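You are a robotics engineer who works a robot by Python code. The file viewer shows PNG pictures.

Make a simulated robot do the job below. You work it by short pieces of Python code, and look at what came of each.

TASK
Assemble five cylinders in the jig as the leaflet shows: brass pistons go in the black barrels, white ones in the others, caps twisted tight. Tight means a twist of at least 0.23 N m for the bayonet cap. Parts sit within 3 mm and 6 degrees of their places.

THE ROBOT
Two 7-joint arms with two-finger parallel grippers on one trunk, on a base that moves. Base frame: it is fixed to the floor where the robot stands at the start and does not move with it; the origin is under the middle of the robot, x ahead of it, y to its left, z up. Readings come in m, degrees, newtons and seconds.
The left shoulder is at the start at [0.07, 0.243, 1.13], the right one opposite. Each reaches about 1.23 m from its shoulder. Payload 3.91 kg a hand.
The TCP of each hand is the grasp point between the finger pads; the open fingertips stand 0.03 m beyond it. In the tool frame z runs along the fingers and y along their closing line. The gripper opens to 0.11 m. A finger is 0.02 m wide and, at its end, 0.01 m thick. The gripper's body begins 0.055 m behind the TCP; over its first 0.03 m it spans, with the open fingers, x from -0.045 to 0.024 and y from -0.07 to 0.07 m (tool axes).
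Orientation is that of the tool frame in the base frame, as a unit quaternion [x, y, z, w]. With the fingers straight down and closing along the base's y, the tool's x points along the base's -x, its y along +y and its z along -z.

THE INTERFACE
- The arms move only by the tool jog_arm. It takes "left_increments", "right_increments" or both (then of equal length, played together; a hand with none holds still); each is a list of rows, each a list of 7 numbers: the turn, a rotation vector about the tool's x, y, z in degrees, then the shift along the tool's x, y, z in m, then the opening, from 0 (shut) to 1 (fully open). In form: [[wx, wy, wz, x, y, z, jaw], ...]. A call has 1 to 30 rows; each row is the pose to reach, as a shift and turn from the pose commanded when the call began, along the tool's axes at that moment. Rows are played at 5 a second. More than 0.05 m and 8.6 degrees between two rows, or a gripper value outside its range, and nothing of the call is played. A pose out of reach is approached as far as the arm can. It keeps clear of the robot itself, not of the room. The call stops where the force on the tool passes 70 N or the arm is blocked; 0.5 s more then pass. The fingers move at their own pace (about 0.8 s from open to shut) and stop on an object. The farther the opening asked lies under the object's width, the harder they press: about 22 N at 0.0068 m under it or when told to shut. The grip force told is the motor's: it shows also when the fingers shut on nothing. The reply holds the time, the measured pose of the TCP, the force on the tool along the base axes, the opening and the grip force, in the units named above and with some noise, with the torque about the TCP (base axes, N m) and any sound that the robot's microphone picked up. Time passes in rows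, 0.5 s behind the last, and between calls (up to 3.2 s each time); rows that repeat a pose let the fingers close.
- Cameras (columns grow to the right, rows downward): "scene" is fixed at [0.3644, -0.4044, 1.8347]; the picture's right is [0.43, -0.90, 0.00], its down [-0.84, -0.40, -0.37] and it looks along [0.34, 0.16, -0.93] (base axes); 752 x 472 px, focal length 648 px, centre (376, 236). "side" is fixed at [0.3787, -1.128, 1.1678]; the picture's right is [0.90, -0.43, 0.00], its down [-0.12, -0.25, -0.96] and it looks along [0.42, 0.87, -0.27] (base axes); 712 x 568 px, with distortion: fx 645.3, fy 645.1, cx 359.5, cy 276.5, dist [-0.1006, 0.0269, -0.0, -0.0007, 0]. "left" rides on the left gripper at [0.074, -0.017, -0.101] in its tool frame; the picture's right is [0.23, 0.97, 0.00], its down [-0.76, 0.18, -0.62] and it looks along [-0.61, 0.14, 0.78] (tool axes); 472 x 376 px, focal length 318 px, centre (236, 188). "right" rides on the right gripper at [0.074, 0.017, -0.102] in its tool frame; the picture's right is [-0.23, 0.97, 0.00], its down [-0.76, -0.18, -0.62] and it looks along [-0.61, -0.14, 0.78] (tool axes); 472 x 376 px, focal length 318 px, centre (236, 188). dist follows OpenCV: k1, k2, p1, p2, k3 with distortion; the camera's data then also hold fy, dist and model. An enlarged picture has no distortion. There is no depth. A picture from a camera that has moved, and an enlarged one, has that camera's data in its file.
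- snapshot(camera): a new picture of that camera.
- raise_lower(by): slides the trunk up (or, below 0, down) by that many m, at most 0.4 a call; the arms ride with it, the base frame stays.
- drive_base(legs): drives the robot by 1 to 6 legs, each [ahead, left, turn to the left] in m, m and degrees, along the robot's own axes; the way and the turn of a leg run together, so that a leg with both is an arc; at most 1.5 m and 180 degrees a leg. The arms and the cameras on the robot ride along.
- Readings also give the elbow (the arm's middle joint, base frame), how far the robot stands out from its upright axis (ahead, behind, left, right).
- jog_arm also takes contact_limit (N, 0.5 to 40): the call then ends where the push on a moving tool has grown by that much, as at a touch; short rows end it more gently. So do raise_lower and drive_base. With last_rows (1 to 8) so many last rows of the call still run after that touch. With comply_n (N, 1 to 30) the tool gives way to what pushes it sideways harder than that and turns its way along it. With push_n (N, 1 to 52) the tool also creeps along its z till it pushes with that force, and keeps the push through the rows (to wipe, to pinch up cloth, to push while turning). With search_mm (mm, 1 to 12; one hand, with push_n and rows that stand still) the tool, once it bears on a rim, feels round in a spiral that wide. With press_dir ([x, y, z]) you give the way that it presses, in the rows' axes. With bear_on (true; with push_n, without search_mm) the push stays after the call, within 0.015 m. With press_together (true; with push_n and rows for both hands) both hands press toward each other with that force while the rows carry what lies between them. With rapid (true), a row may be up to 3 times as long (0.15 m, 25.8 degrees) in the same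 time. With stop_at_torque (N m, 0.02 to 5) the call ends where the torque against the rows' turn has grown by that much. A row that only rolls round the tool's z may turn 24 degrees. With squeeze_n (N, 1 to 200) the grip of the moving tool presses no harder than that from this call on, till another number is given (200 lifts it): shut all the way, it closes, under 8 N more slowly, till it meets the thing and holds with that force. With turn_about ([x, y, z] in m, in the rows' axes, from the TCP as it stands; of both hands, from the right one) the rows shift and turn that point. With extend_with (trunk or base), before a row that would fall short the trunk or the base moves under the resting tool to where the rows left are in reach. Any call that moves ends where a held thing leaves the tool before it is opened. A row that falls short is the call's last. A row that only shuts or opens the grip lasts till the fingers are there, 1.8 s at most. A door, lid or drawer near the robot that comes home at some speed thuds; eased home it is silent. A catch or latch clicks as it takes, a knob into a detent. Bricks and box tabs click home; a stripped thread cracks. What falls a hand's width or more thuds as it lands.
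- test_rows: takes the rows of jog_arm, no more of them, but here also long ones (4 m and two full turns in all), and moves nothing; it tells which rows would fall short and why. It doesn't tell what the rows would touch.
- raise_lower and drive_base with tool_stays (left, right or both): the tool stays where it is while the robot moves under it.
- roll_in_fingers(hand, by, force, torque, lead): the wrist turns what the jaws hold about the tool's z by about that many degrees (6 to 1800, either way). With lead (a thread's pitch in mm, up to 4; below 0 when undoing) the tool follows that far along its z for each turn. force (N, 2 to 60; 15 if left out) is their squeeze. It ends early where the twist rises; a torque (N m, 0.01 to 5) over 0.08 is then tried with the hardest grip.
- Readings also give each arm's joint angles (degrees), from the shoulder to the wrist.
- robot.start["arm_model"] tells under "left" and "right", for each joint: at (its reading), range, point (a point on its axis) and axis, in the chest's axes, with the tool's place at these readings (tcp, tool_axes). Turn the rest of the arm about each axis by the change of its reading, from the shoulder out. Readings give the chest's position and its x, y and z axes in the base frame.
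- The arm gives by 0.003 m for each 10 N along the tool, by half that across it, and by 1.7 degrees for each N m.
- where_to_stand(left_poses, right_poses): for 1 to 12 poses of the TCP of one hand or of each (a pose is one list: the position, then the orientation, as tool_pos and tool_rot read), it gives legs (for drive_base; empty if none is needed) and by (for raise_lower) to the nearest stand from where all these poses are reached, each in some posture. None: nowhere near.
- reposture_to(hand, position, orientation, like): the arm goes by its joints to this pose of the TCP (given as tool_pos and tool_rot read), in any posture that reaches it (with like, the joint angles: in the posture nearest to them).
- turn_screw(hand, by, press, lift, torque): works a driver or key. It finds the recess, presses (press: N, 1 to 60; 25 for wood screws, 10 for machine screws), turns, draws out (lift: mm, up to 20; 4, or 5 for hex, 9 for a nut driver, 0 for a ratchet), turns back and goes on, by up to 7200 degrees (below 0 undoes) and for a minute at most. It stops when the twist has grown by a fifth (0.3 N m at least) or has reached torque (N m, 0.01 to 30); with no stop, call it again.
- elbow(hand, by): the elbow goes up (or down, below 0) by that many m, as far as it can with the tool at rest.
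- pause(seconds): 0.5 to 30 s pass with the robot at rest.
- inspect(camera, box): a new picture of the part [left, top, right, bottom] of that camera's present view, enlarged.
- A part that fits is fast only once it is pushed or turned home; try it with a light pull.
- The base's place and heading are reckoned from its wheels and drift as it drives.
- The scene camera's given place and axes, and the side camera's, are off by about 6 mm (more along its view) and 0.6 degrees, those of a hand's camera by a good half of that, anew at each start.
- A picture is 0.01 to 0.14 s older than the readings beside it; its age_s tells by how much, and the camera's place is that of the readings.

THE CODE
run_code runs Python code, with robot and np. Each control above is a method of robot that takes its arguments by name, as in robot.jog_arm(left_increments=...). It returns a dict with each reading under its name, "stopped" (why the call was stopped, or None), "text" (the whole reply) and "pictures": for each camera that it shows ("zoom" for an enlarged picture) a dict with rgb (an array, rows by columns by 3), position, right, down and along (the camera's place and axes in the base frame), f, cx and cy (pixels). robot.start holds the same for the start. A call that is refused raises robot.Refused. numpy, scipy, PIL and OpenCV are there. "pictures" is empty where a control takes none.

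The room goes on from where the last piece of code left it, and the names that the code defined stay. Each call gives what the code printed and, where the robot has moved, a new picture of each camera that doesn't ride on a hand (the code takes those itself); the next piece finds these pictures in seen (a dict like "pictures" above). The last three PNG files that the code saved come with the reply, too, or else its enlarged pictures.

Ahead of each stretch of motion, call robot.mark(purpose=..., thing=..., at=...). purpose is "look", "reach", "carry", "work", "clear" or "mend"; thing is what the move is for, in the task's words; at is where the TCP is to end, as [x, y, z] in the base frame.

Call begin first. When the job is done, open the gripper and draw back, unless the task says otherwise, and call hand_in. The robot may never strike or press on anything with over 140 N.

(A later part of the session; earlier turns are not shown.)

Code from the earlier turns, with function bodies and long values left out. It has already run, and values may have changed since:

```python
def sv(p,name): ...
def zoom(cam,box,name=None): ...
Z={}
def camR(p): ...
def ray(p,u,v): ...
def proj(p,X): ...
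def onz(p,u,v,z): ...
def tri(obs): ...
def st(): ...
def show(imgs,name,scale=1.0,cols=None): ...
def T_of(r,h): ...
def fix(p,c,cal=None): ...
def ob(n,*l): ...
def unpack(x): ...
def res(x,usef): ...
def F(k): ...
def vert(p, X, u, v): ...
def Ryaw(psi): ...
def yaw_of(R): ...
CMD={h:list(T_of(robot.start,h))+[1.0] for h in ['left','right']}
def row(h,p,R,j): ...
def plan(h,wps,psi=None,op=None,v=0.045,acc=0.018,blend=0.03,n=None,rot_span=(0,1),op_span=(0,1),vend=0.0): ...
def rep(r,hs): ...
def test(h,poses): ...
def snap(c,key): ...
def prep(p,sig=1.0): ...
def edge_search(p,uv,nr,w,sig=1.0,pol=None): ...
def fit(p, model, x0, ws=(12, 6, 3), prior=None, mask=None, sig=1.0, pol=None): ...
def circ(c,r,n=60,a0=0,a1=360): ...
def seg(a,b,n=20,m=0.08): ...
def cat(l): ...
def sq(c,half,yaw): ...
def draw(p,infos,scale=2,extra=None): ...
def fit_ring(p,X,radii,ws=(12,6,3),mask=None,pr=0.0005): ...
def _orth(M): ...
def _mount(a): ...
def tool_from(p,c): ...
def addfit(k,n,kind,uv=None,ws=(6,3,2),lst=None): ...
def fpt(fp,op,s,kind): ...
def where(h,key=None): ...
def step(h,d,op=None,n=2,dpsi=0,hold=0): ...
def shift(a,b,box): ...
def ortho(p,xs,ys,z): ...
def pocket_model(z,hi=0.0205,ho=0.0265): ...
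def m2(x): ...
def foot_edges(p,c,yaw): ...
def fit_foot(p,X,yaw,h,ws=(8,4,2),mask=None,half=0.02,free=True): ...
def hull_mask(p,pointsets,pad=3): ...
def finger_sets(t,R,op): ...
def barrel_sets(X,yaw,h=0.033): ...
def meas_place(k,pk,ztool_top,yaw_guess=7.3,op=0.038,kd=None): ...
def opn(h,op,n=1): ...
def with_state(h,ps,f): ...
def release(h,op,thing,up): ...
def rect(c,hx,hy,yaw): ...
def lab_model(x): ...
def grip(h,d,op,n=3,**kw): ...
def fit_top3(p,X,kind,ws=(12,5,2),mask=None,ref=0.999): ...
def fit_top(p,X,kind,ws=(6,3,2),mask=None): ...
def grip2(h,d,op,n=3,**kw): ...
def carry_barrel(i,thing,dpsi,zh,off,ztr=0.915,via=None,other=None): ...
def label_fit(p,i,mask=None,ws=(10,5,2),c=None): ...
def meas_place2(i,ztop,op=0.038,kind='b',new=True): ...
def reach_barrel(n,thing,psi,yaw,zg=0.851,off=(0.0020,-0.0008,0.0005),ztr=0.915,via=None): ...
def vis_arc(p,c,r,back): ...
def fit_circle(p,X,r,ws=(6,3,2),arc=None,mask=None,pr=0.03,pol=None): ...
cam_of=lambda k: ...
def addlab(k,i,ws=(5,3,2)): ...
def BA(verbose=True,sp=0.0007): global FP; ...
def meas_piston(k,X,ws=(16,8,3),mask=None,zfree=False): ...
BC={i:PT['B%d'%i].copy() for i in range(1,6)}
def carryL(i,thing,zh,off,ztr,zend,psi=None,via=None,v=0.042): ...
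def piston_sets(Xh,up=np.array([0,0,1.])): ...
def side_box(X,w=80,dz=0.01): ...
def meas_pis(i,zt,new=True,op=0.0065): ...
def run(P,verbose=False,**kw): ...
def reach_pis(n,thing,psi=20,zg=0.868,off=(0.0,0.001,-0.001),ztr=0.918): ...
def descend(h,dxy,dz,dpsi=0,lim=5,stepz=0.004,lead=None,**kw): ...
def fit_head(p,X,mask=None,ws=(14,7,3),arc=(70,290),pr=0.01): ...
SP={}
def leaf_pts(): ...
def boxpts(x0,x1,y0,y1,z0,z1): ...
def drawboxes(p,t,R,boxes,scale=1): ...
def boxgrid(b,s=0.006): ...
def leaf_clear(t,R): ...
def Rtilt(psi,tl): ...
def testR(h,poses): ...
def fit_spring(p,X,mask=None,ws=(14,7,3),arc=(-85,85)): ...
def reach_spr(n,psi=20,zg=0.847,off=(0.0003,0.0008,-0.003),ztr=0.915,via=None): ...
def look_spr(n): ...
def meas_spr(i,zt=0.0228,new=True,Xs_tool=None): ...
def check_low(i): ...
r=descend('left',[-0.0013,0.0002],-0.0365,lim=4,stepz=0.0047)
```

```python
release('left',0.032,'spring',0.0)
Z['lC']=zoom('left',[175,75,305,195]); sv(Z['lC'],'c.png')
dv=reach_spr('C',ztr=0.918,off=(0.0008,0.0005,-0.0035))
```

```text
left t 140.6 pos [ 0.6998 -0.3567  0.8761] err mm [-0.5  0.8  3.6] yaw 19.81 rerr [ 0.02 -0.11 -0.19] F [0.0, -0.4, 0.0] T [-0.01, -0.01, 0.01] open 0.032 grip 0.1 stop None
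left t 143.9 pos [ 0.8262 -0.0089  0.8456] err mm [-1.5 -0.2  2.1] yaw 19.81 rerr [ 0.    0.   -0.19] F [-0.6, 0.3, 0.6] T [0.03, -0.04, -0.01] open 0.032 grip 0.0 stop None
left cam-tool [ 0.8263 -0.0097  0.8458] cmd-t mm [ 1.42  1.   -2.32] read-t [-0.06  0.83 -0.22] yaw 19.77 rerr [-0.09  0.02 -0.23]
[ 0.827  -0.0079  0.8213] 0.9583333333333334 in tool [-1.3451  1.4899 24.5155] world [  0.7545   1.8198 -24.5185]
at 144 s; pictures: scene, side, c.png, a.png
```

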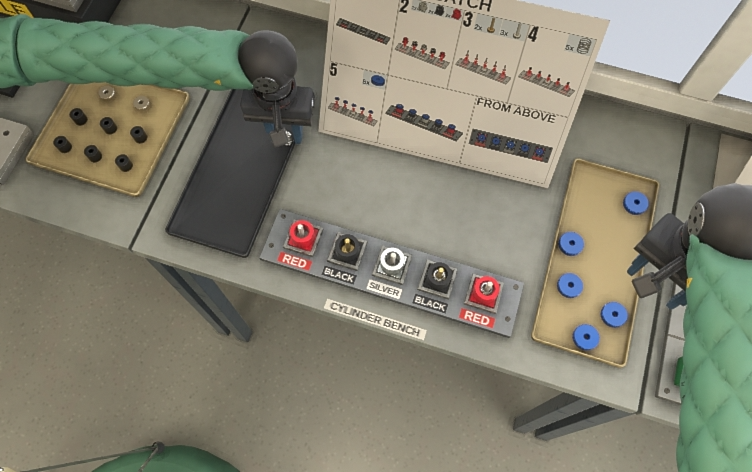

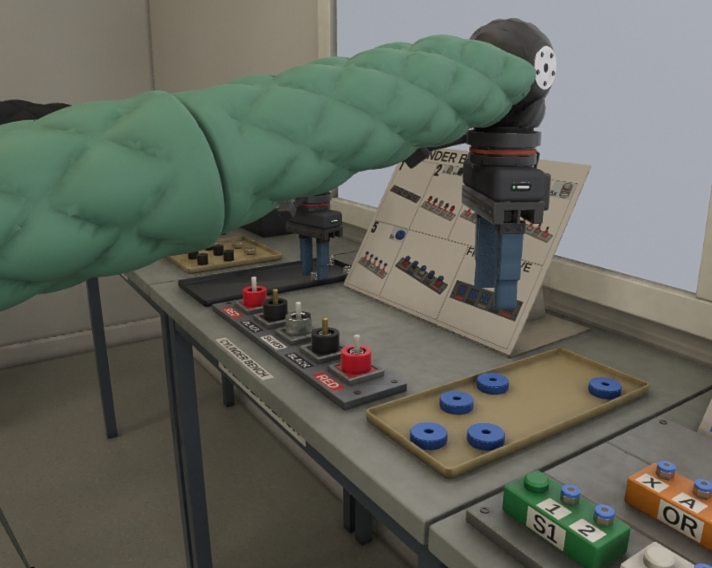

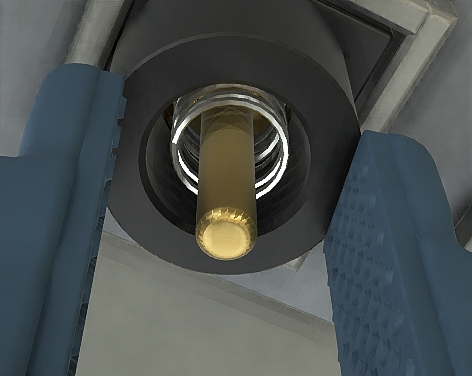

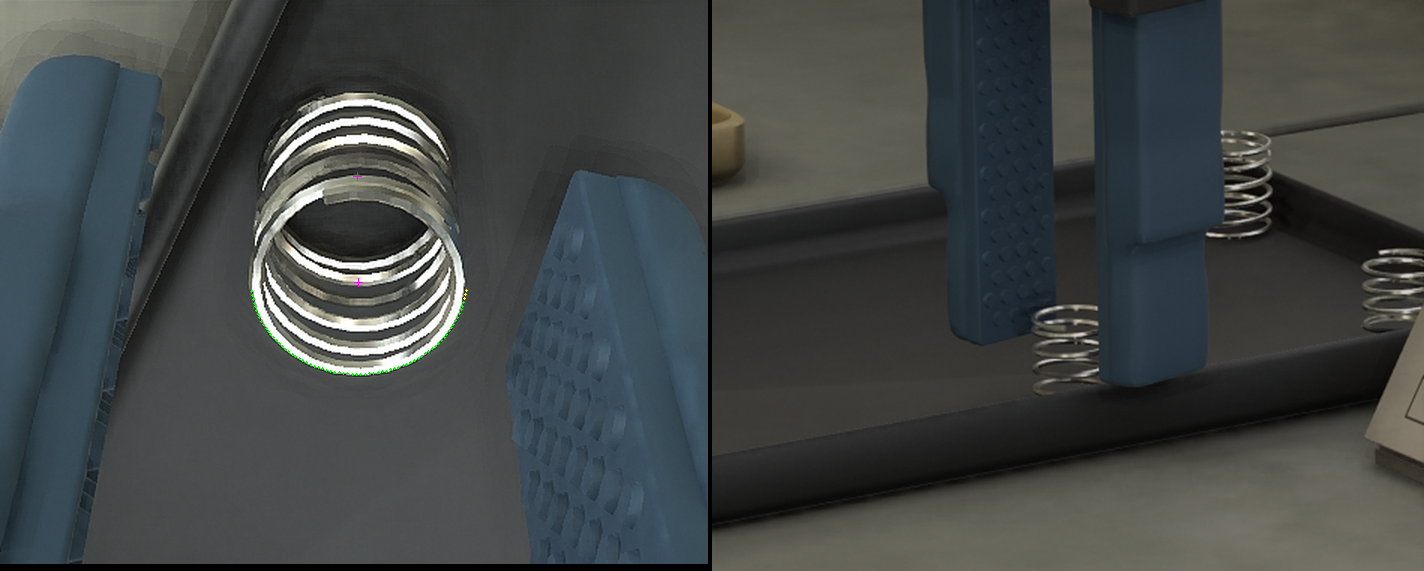

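```python
r=grip2('left',[0.0005,0.0016,-0.0008],0.0,n=4,squeeze_n=8)
if 0.013<r['left_opening']<0.020:
    r=carryL(3,'spring',0.909,[0.0012,0.0002,0.0],0.93,0.875)
    d,hgt=meas_spr(3,zt=0.0235)
```

```text
left t 146.0 pos [ 0.8287 -0.007   0.8456] err mm [0.5 0.1 2.9] yaw 19.92 rerr [-0.02  0.11 -0.08] F [-0.7, -0.2, 0.7] T [0.03, 0.01, -0.02] open 0.0167 grip 6.8 stop None
left t 148.9 pos [ 0.6943 -0.2805  0.9105] err mm [ 2.4 -1.3  1.5] yaw 19.92 rerr [-0.02  0.11 -0.08] F [0.5, 0.2, 0.2] T [-0.03, -0.01, -0.02] open 0.0167 grip 6.5 stop None
left cam-tool [ 0.6919 -0.2806  0.9102] cmd-t mm [-0.05  1.4  -1.16] read-t [2.36 0.12 0.34] yaw 19.79 rerr [-0.04  0.19 -0.21]
spring in tool [ 0.3482  0.1155 23.5012] 1.0
barrel [ 0.691  -0.2797  0.8431] [ 0.691  -0.2797  0.843 ] 0.654320987654321 81
bore-spring [-0.5128  0.9285] tips above barrel 37.1 (by scale) 37.1 (by camera z)
at 149 s; pictures: scene, side, a.png
```

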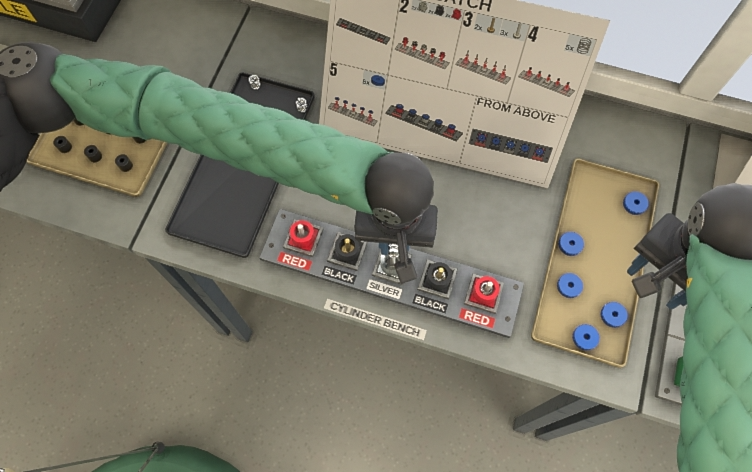

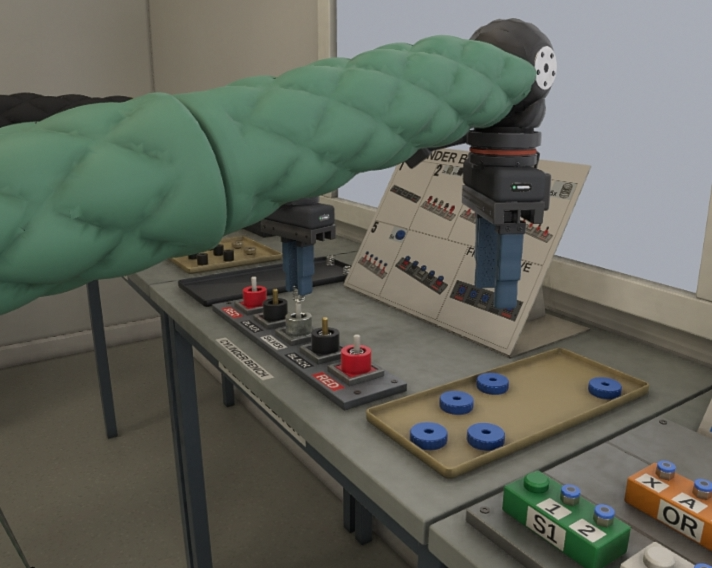

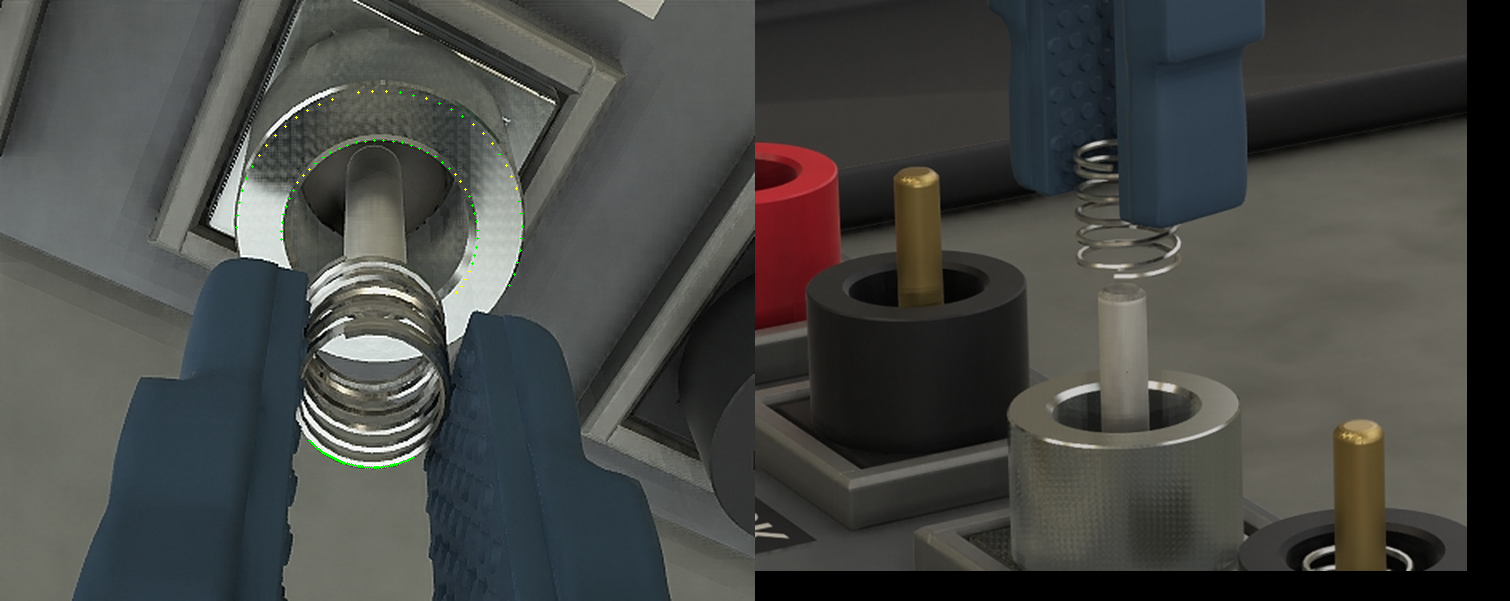

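```python
r=descend('left',[-0.0004,0.0006],-0.0355,lim=4,stepz=0.0047)
check_low(3)
```

```text
left t 150.9 pos [ 0.6924 -0.2782  0.877 ] err mm [0.9 0.4 3.5] yaw 19.92 rerr [-0.02  0.11 -0.08] F [0.4, 0.0, -0.4] T [0.02, 0.04, -0.01] open 0.0167 grip 6.4 stop None
went down mm 33.49999999999997
left cam-tool [ 0.6919 -0.2801  0.8762] cmd-t mm [-0.39  1.45 -2.73] read-t [0.52 1.87 0.77] yaw 19.84 rerr [-0.1   0.09 -0.16]
barrel in tool [ 0.9002  0.5537 32.3661] (camera z: [ 0.5049  0.6547 33.1584] ) 0.967741935483871 31
at 151 s; pictures: scene, side, a.png
```

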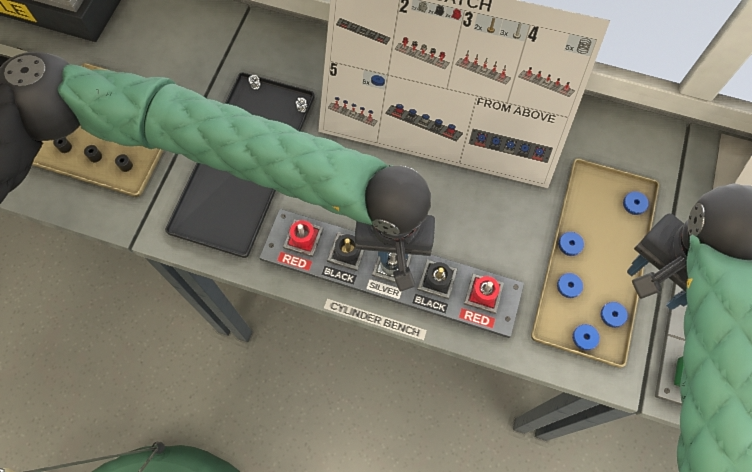

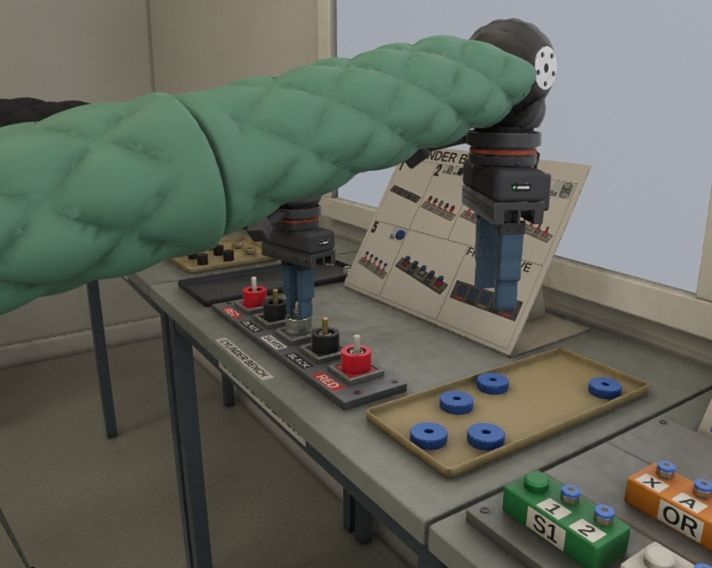

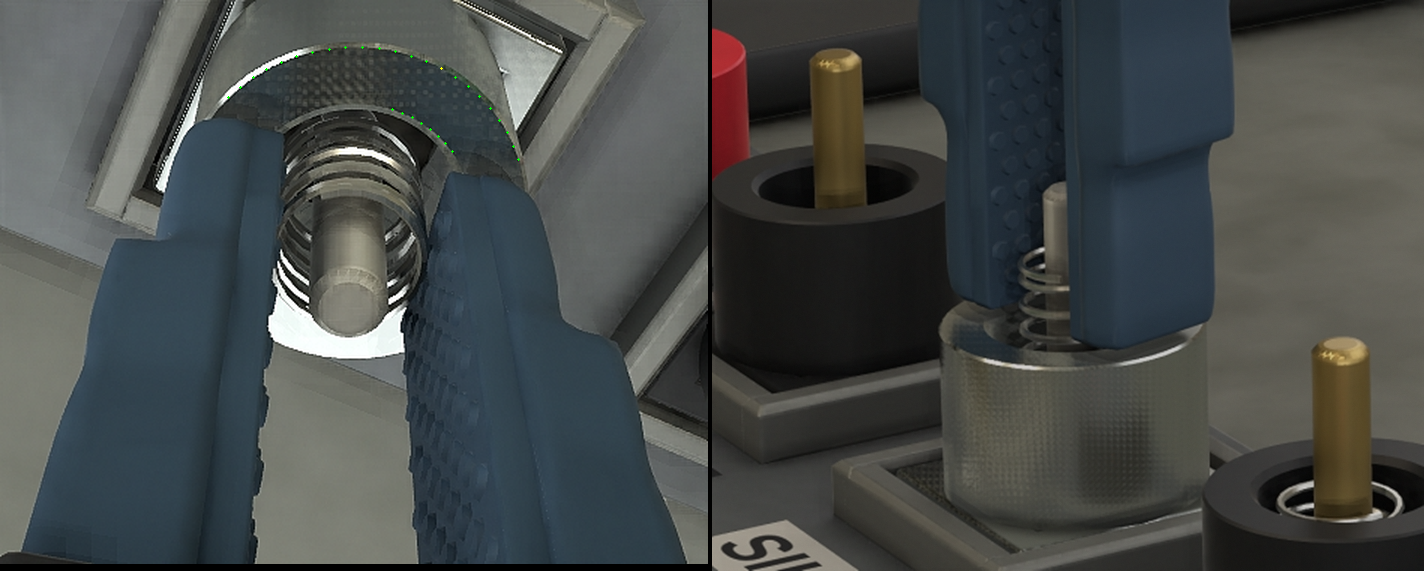

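```python
c=CMD['left'][0]; X=SP['A']
ps=plan('left',[[c[0],c[1],0.918],[X[0],X[1],0.918],[X[0],X[1],0.845]],psi=20); cl=min(leaf_clear(p,R) for p,R,j in ps); print('clear',cl)
assert cl>0.03
release('left',0.032,'spring',0.0)
Z['lC']=zoom('left',[175,75,305,195]); sv(Z['lC'],'c.png')
dv=reach_spr('A',ztr=0.918,off=(0.0010,0.0012,-0.0035))
```

```text
clear 0.04412949780747867
left t 151.5 pos [ 0.6934 -0.2776  0.8767] err mm [1.9 1.  3.2] yaw 19.92 rerr [ 0.09  0.13 -0.08] F [-0.6, 1.0, -0.2] T [0.0, 0.0, 0.03] open 0.0317 grip 0.0 stop None
left t 155.3 pos [0.9069 0.1015 0.846 ] err mm [-1.2 -0.4  2.5] yaw 19.92 rerr [ 0.09  0.13 -0.08] F [-0.2, 0.0, -0.4] T [0.02, -0.02, -0.01] open 0.0317 grip 0.0 stop None
left cam-tool [0.9069 0.0989 0.8464] cmd-t mm [ 1.21  3.02 -2.87] read-t [-0.02  2.63 -0.37] yaw 19.73 rerr [-0.01  0.11 -0.27]
[0.908  0.0993 0.8213] 0.9305555555555556 in tool [-1.1874  0.0517 25.0675] world [  1.0509   0.4466 -25.0696]
at 155 s; pictures: scene, side, c.png, a.png
```

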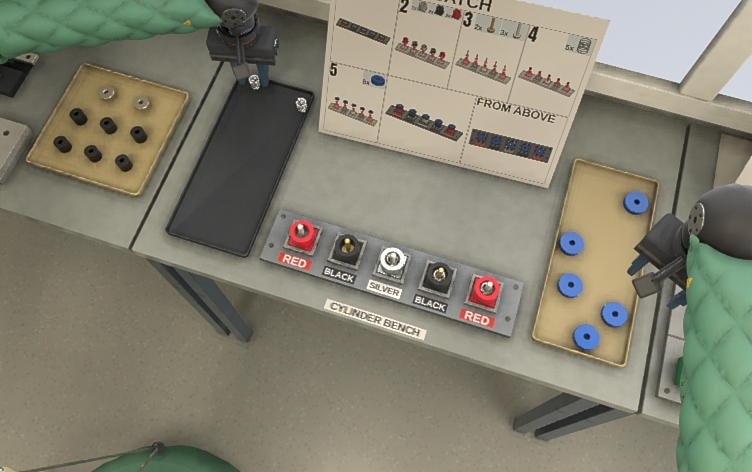

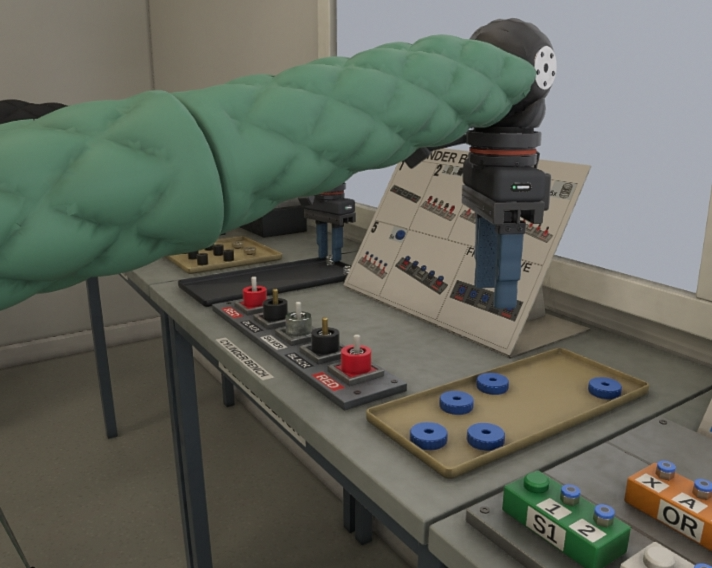

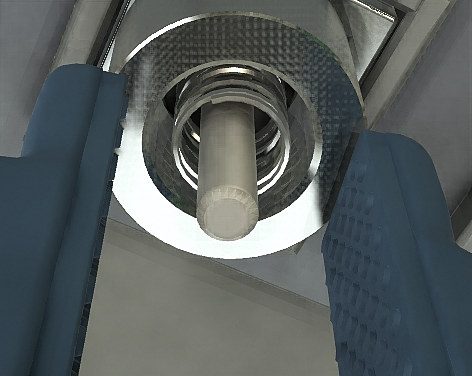

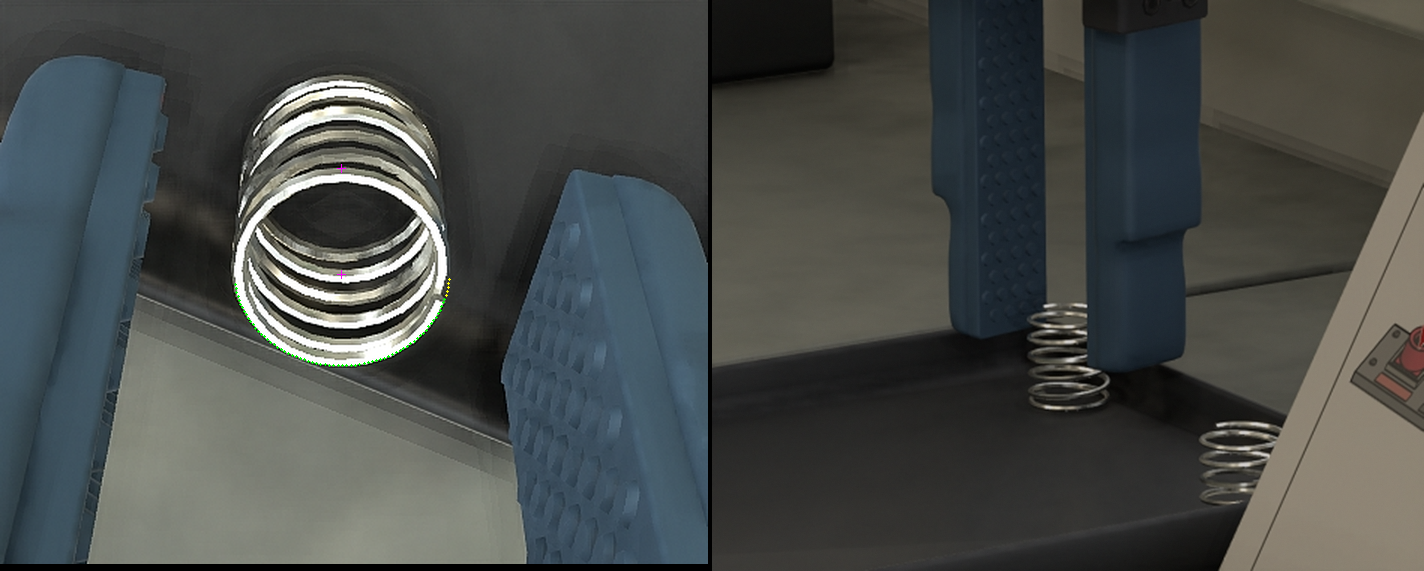

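```python
def fit_top_ms(p,X,kind,mask=None,rad=0.0025):
    best=None
    for dx in (-rad,-rad/2,0,rad/2,rad):
        for dy in (-rad,-rad/2,0,rad/2,rad):
            try: Xb,sc,I=fit_top(p,np.array(X)+[dx,dy,0],kind,ws=(4,2),mask=mask)
            except Exception: continue
            s=I['inl'].sum()/(1+I['rms'])-300*max(0,abs(sc-1)-0.015)
            if best is None or s>best[0]: best=(s,Xb,sc,I)
    return best[1:]
def meas_spr(i,zt=0.0228,new=True,Xs_tool=None):
    if new: where('left','lA'); Z['lB']=zoom('left',[170,35,310,185]); Z['dA']=zoom('side',side_box(BC[i],80,0.02))
    t,R=tool_from(Z['lB'],'left'); p=F('lB'); fs=finger_sets(t,R,0.017); kind='s' if i==3 else 'b'
    X0=t+R@(np.array([0,0,zt]) if Xs_tool is None else Xs_tool)
    Xs,I1=fit_spring(p,X0,mask=hull_mask(p,fs),ws=(14,7,3),arc=(-60,60)); print('spring in tool',R.T@(Xs-t)*1000,I1['frac'])
    mk=hull_mask(p,fs+[np.vstack([circ(Xs,.009,24)[0],circ(Xs-[0,0,.02],.009,24)[0]]),np.vstack([circ(BC[i]+[0,0,.022],.005,12)[0],circ(BC[i]-[0,0,.02],.005,12)[0]])],5)
    Xb,sc,I2=fit_top_ms(p,BC[i],kind,mask=mk); o=p['position']; Xb3=o+(Xb-o)*(0.999 if kind=='b' else 1.002)/sc
    tipz=min((t+R@np.array([x,0,0.03]))[2] for x in (-.01,.01))
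    print('barrel',Xb,Xb3,I2['frac'],I2['ok'].sum()); print('bore-spring',(Xb3-Xs)[:2]*1000,(Xb-Xs)[:2]*1000,'tips above barrel %.1f (by scale) %.1f (by camera z)'%((tipz-Xb3[2])*1000,(tipz-Xb[2])*1000))
    show([draw(p,[I1,I2],1.6),Z['dA']],'a.png'); return (Xb3-Xs)[:2],tipz-Xb3[2]
c=CMD['left'][0]; ps=plan('left',[[c[0],c[1],0.93],[*BC[2][:2],0.93],[*BC[2][:2],0.91]]); cl=min(leaf_clear(p,R) for p,R,j in ps); print('clear',cl); assert cl>0.03
r=grip2('left',[0.0003,0.0001,-0.001],0.0,n=4,squeeze_n=8)
if 0.013<r['left_opening']<0.020:
    r=carryL(2,'spring',0.909,[0.0008,0.0005,0.0],0.93,0.875)
    d,hgt=meas_spr(2,zt=0.0238)
```

```text
clear 0.06022713397968786
left t 157.5 pos [0.9087 0.1042 0.8463] err mm [0.3 2.2 3.8] yaw 19.92 rerr [-0.36  0.05 -0.08] F [0.1, -0.4, -0.6] T [0.01, -0.01, -0.01] open 0.017 grip 6.8 stop None
left t 160.9 pos [ 0.6809 -0.2028  0.9116] err mm [-0.1 -0.1  2.6] yaw 20.04 rerr [-0.23 -0.04  0.04] F [1.1, 0.2, 0.2] T [-0.01, -0.02, -0.01] open 0.017 grip 6.7 stop None
left cam-tool [ 0.6805 -0.205   0.9118] cmd-t mm [ 0.58  2.26 -2.85] read-t [ 0.43  2.16 -0.25] yaw 19.92 rerr [-0.2   0.01 -0.08]
spring in tool [ 0.7799  0.1453 23.8006] 1.0
barrel [ 0.6807 -0.2041  0.8431] [ 0.6802 -0.2044  0.8445] 0.8904109589041096 73
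bore-spring [0.5076 0.7942] [0.9798 1.1118] tips above barrel 37.4 (by scale) 38.8 (by camera z)
at 161 s; pictures: scene, side, a.png
```

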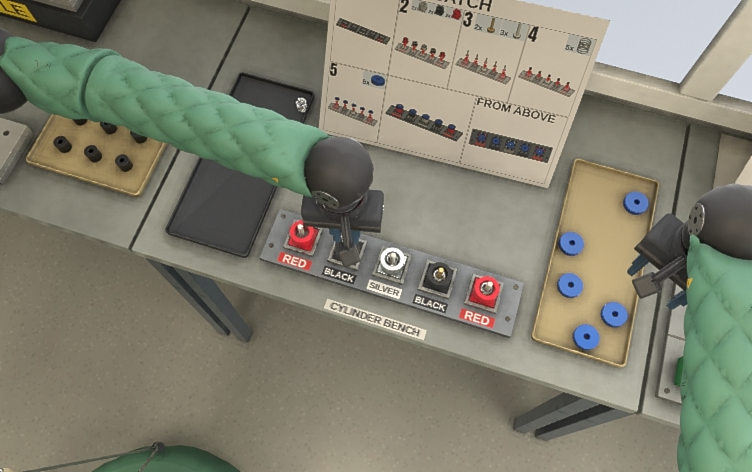

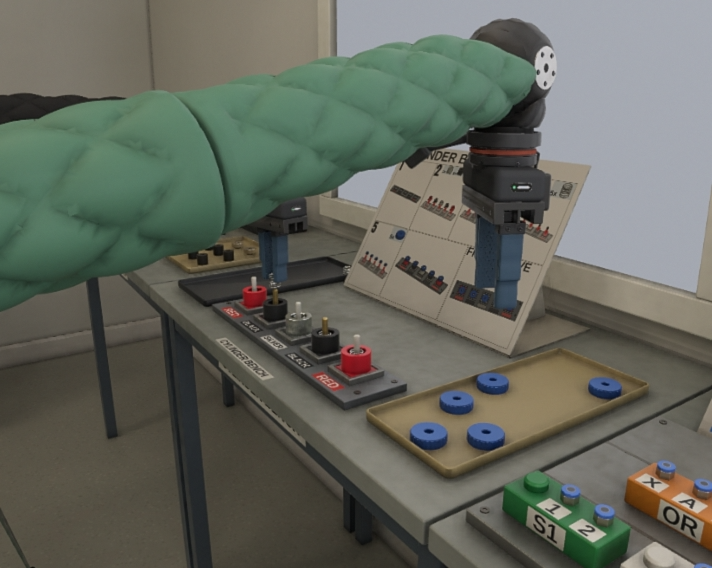

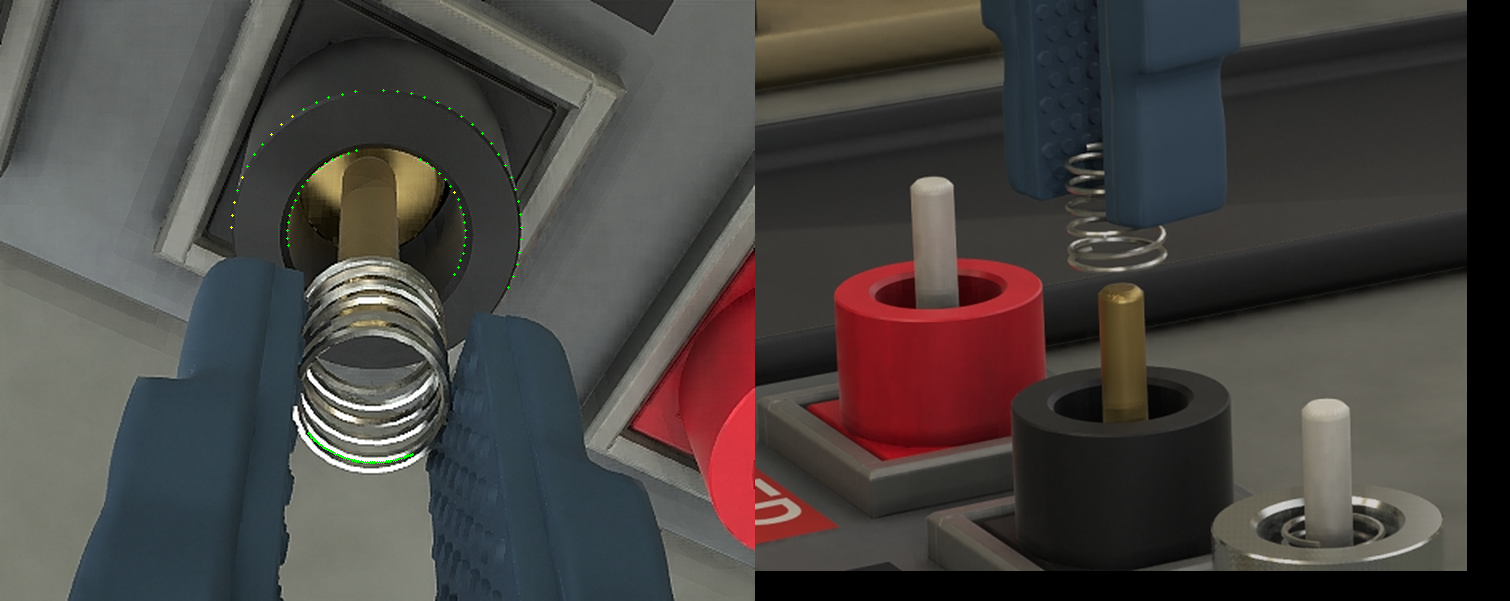

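```python
r=descend('left',[-0.0001,0.0006],-0.0365,lim=4,stepz=0.0047)
check_low(2)
# plan for the last spring, by the leaflet
RB=Rtilt(85,9); tipB=np.r_[SP['B'][:2],0.8175]; tB=tipB-RB@[0,0,0.03]
c=CMD['left'][0]
def plan_B(): 
    c=CMD['left'][0]; off=np.array([0.001,0.0015,-0.003])
    return plan('left',[[c[0],c[1],0.918],[0.84,0.03,0.918],tB+off+[-0.01,0.018,0.045],tB+off+[0,0.002,0.014]],psi=RB,op=0.032,v=0.04,acc=0.011,blend=0.035,rot_span=(0.08,0.75))
ps=plan_B(); print(len(ps),np.round([leaf_clear(p,R)*1000 for p,R,j in ps]),tB,leaf_clear(tB,RB))
```

```text
left t 162.9 pos [ 0.6795 -0.2025  0.8748] err mm [-1.4 -0.4  2.3] yaw 20.04 rerr [-0.23 -0.04  0.04] F [1.0, -0.7, 0.4] T [0.0, -0.02, -0.01] open 0.017 grip 6.6 stop None
went down mm 36.79999999999994
left cam-tool [ 0.6788 -0.2047  0.8746] cmd-t mm [ 2.15  2.64 -2.07] read-t [0.71 2.24 0.23] yaw 19.96 rerr [-0.27  0.04 -0.04]
barrel in tool [-1.4094 -0.6273 31.0888] (camera z: [-1.6208 -0.5788 31.494 ] ) 0.9473684210526315 19
16 [199. 202. 202. 184. 161. 139. 117.  96.  76.  67.  62.  56.  39.  32.  27.  24.] [0.9006 0.004  0.8471] 0.020121282878958435
at 163 s; pictures: scene, side, a.png
```

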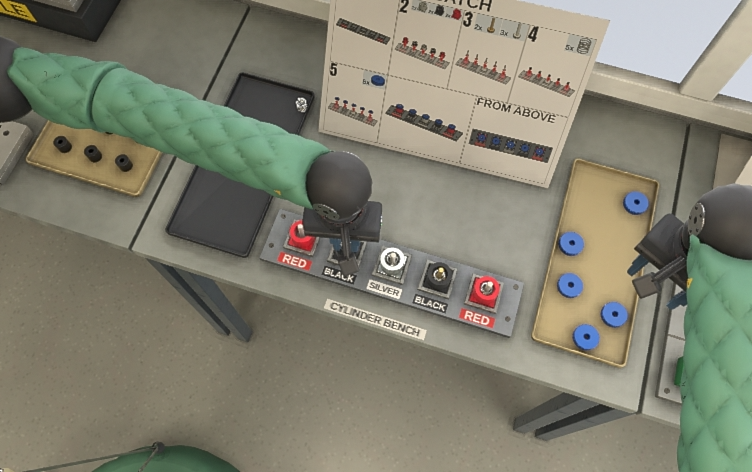

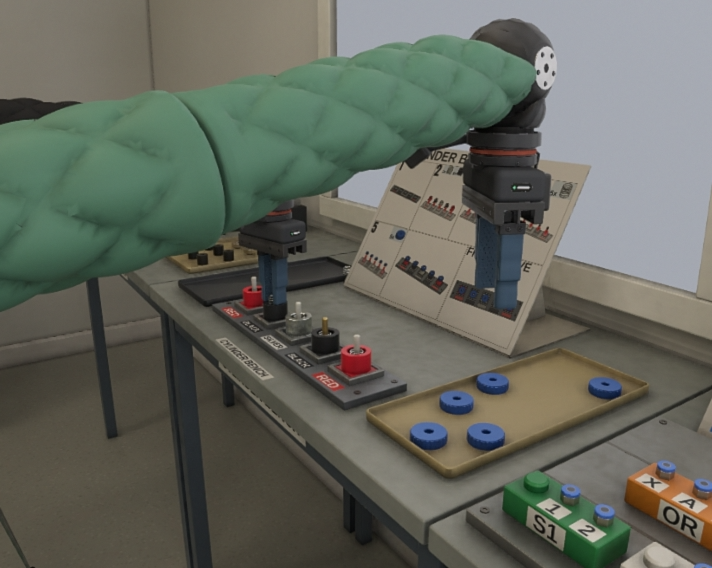

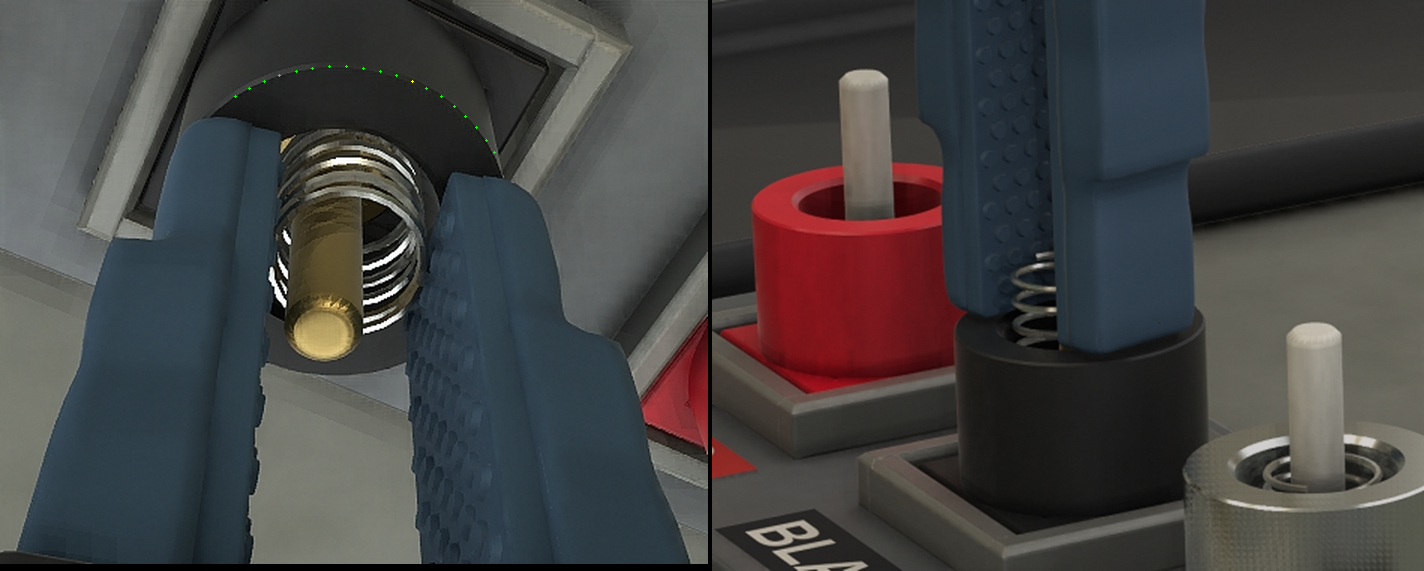

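```python
robot.mark(purpose='clear',thing='spring',at=[float(a) for a in CMD['left'][0]])
r=run({'left':step('left',[0.0011,-0.0002,0],n=1)+[(CMD['left'][0]+[0.0011,-0.0002,0],CMD['left'][1],0.032/0.11)]*2})
Z['lC']=zoom('left',[175,75,305,195]); sv(Z['lC'],'c.png')
robot.mark(purpose='reach',thing='spring',at=[float(a) for a in tB])
r=run({'left':plan_B()})
dv=look_spr('B'); show([Z['lA']],'b.png',2)
t,R=tool_from(Z['lA'],'left'); print(leaf_clear(t,R))
```

```text
left t 163.8 pos [ 0.6819 -0.2007  0.8766] err mm [-0.1  1.6  4.1] yaw 19.92 rerr [-0.13  0.09 -0.08] F [-0.4, -0.1, 0.3] T [0.0, -0.01, 0.03] open 0.0323 grip 0.1 stop None
left t 167.4 pos [0.9021 0.0061 0.8619] err mm [ 0.5 -1.4  3.8] yaw 84.57 rerr [-0.08  0.22 -0.46] F [-1.0, -0.6, 0.5] T [0.01, 0.01, 0.02] open 0.0323 grip 0.0 stop None
left cam-tool [0.9036 0.006  0.8609] cmd-t mm [-2.01  1.48 -2.76] read-t [-1.55  0.1   1.01] yaw 84.65 rerr [-0.02  0.21 -0.38]
[ 0.9012 -0.0009  0.8213] 0.75 in tool [ 0.8136  1.6765 40.2253] world [ -2.4773  -6.9195 -39.5921]
0.024015922137238077
at 167 s; pictures: scene, side, c.png, a.png, b.png
```

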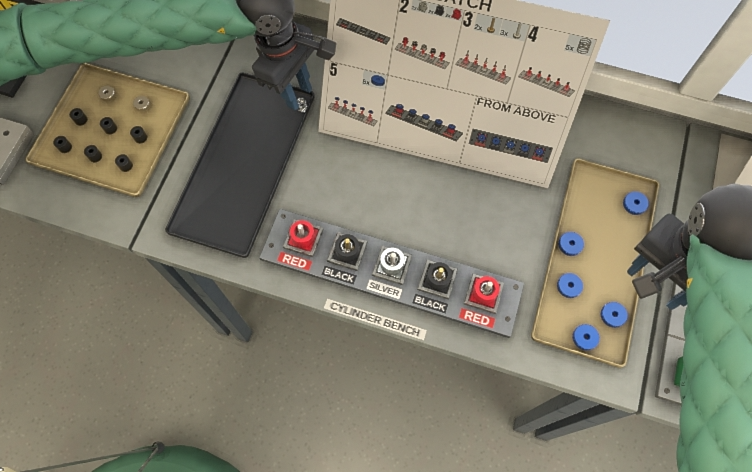

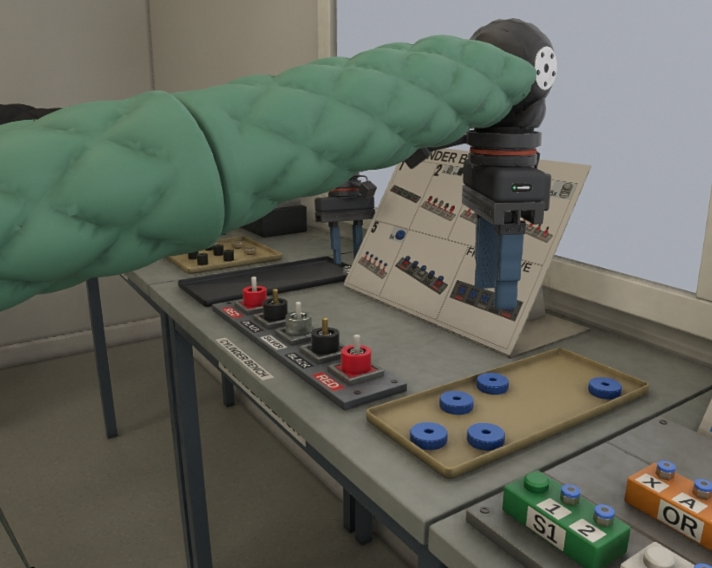

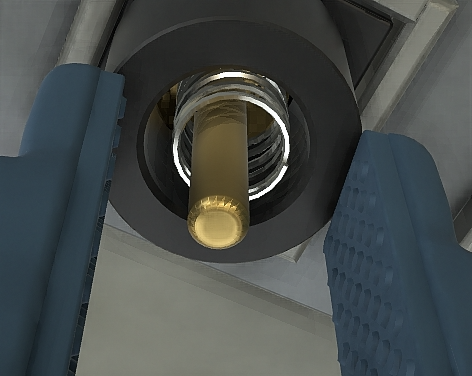

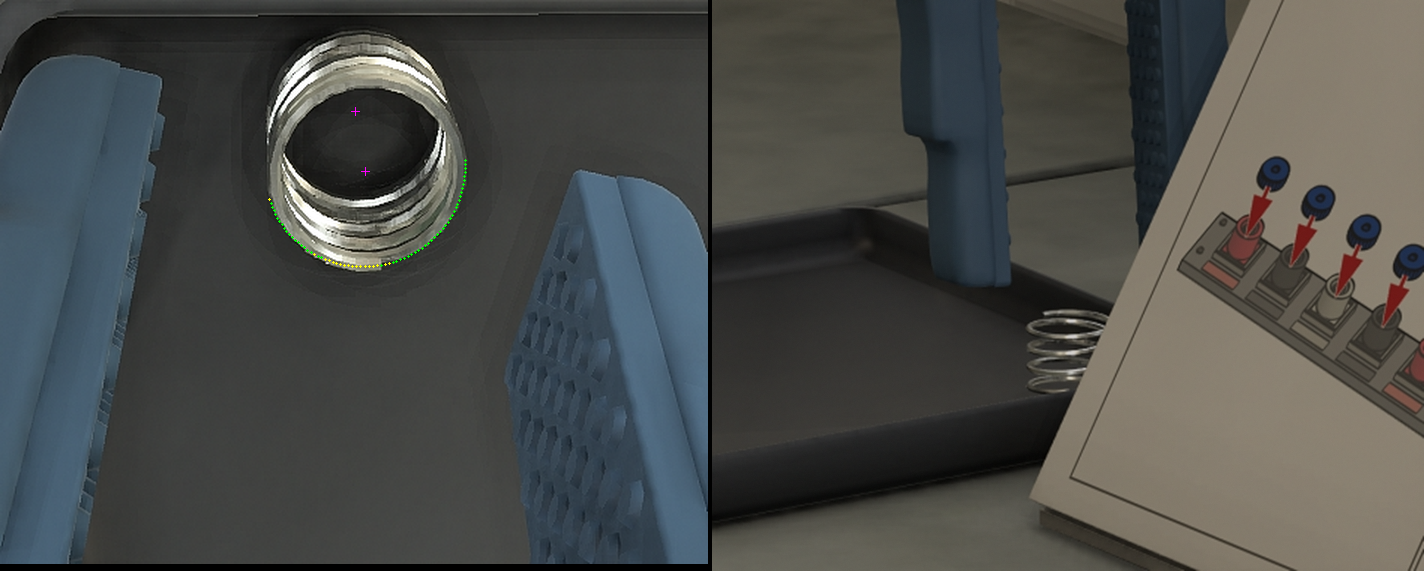

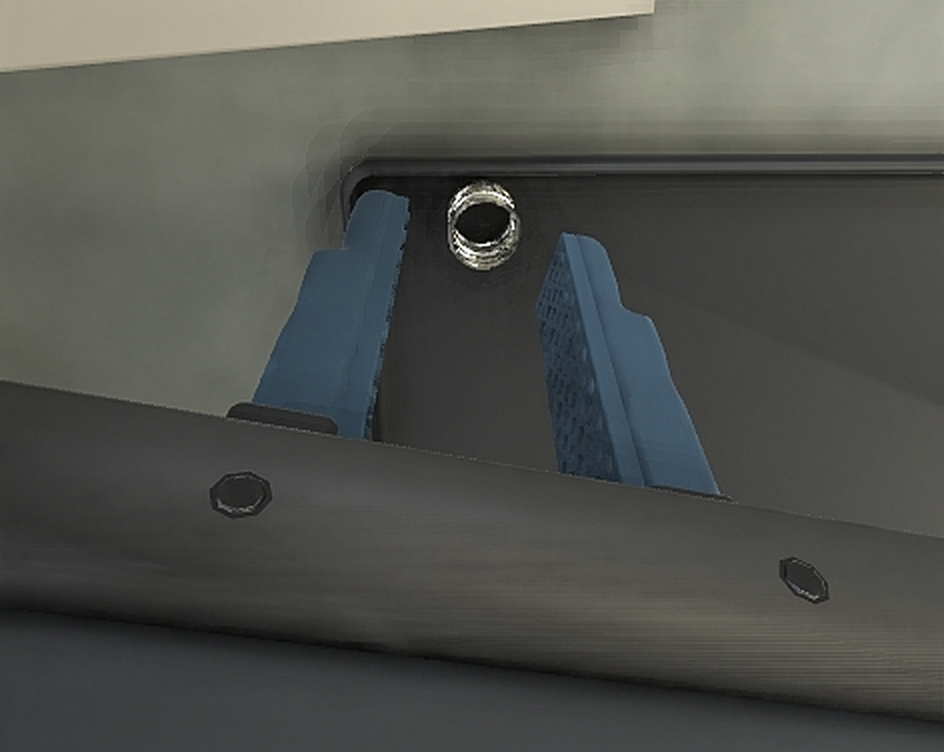

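```python
p0,Rc,j=CMD['left']; dw=Rc@np.array([0.0003,0.0015,0.0155])
ps=[(p0+dw*s,Rc,0.028/0.11) for s in (0.25,0.55,0.82,1.0)]
r=run({'left':ps},contact_limit=4)
dv=look_spr('B'); t,R=tool_from(Z['lA'],'left'); print(leaf_clear(t,R))
```

```text
left t 168.7 pos [0.9001 0.0045 0.8452] err mm [ 0.2 -0.4  2.3] yaw 85.07 rerr [0.01 0.34 0.02] F [0.1, 0.0, -0.1] T [0.0, -0.02, 0.02] open 0.0282 grip 0.0 stop None
left cam-tool [0.9014 0.0032 0.8448] cmd-t mm [-1.45  1.67 -1.89] read-t [-1.26  1.27  0.44] yaw 85.13 rerr [-0.05  0.2   0.1 ]
[ 0.9014 -0.0012  0.8213] 0.7083333333333334 in tool [ 0.6807 -0.4807 23.8601] world [  0.0198  -4.4518 -23.4559]
0.01798983762469801
at 169 s; pictures: scene, side, a.png
```

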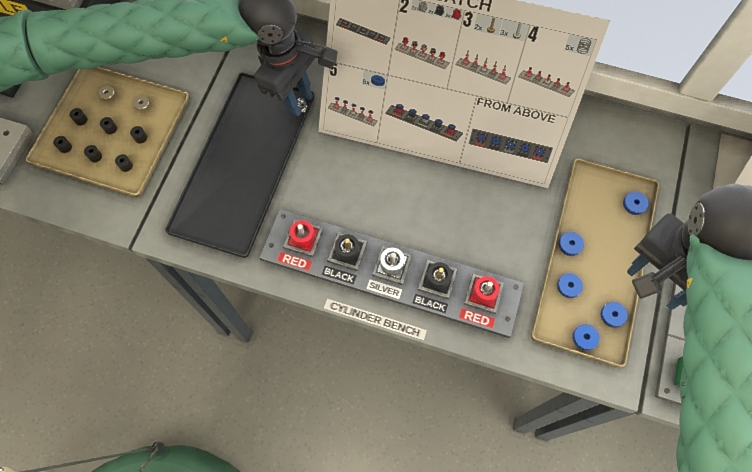

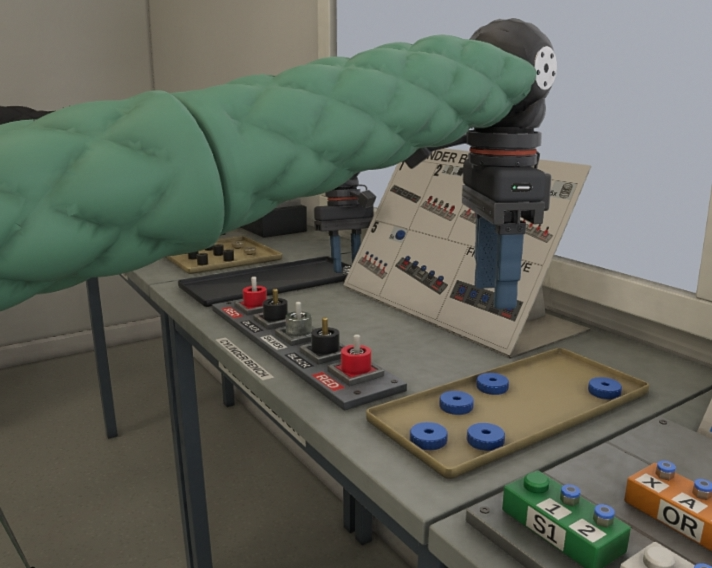

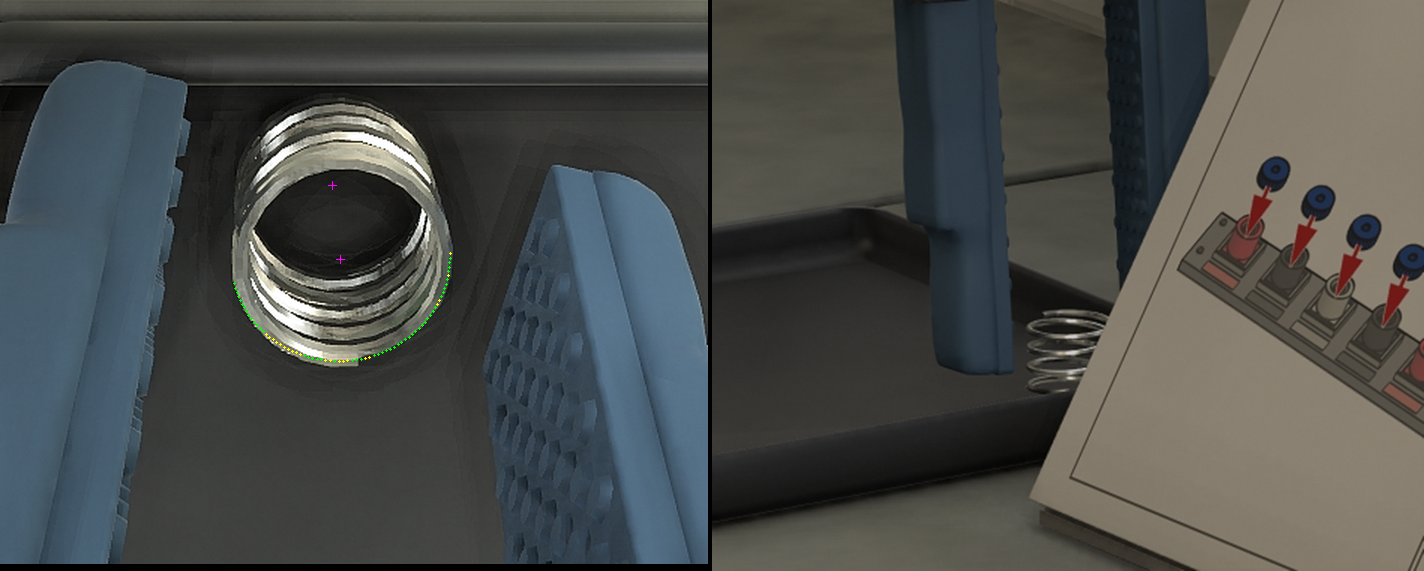

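```python
r=grip2('left',[0.0,0.0,0.0],0.0,n=4,squeeze_n=8)
if 0.013<r['left_opening']<0.020:
    robot.mark(purpose='carry',thing='spring',at=[float(BC[1][0]),float(BC[1][1]+0.0045),0.876])
    c=CMD['left'][0]; tg=np.r_[BC[1][:2]+[0.0003,0.0045]+[0.0003,0.001],0.910]
    ps=plan('left',[c+[0,0.003,0.03],[0.85,0.0,0.925],[tg[0],tg[1],0.93],tg],v=0.04,acc=0.011,blend=0.03); print(np.round([leaf_clear(p,R)*1000 for p,R,j in ps]))
    r=run({'left':ps})
    d,hgt=meas_spr(1,Xs_tool=np.array([0.0005,0,0.0239]))
```

```text
left t 170.7 pos [0.9001 0.0047 0.8456] err mm [ 0.2 -0.2  2.7] yaw 84.97 rerr [-0.17  0.18 -0.06] F [1.0, 0.9, 1.5] T [0.02, -0.03, 0.02] open 0.0171 grip 6.0 stop None
[ 21.  25.  22.  33.  55.  80. 108. 138. 168. 188. 190. 188.]
left t 173.5 pos [ 0.6716 -0.1197  0.9143] err mm [1.  0.7 4.3] yaw 84.97 rerr [-0.17  0.18 -0.06] F [-0.3, 0.1, 0.6] T [0.02, 0.0, 0.0] open 0.0171 grip 6.8 stop None
left cam-tool [ 0.6713 -0.1215  0.9141] cmd-t mm [-0.74  1.09 -4.15] read-t [0.27 1.77 0.15] yaw 85.06 rerr [-0.16  0.2   0.03]
spring in tool [ 0.7357 -0.8807 23.9351] 0.6041666666666666
barrel [ 0.6715 -0.1257  0.8431] [ 0.6716 -0.1263  0.8452] 0.9850746268656716 67
bore-spring [-0.1278 -0.1933] [-0.2718  0.3676] tips above barrel 37.7 (by scale) 39.9 (by camera z)
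at 174 s; pictures: scene, side, a.png
```

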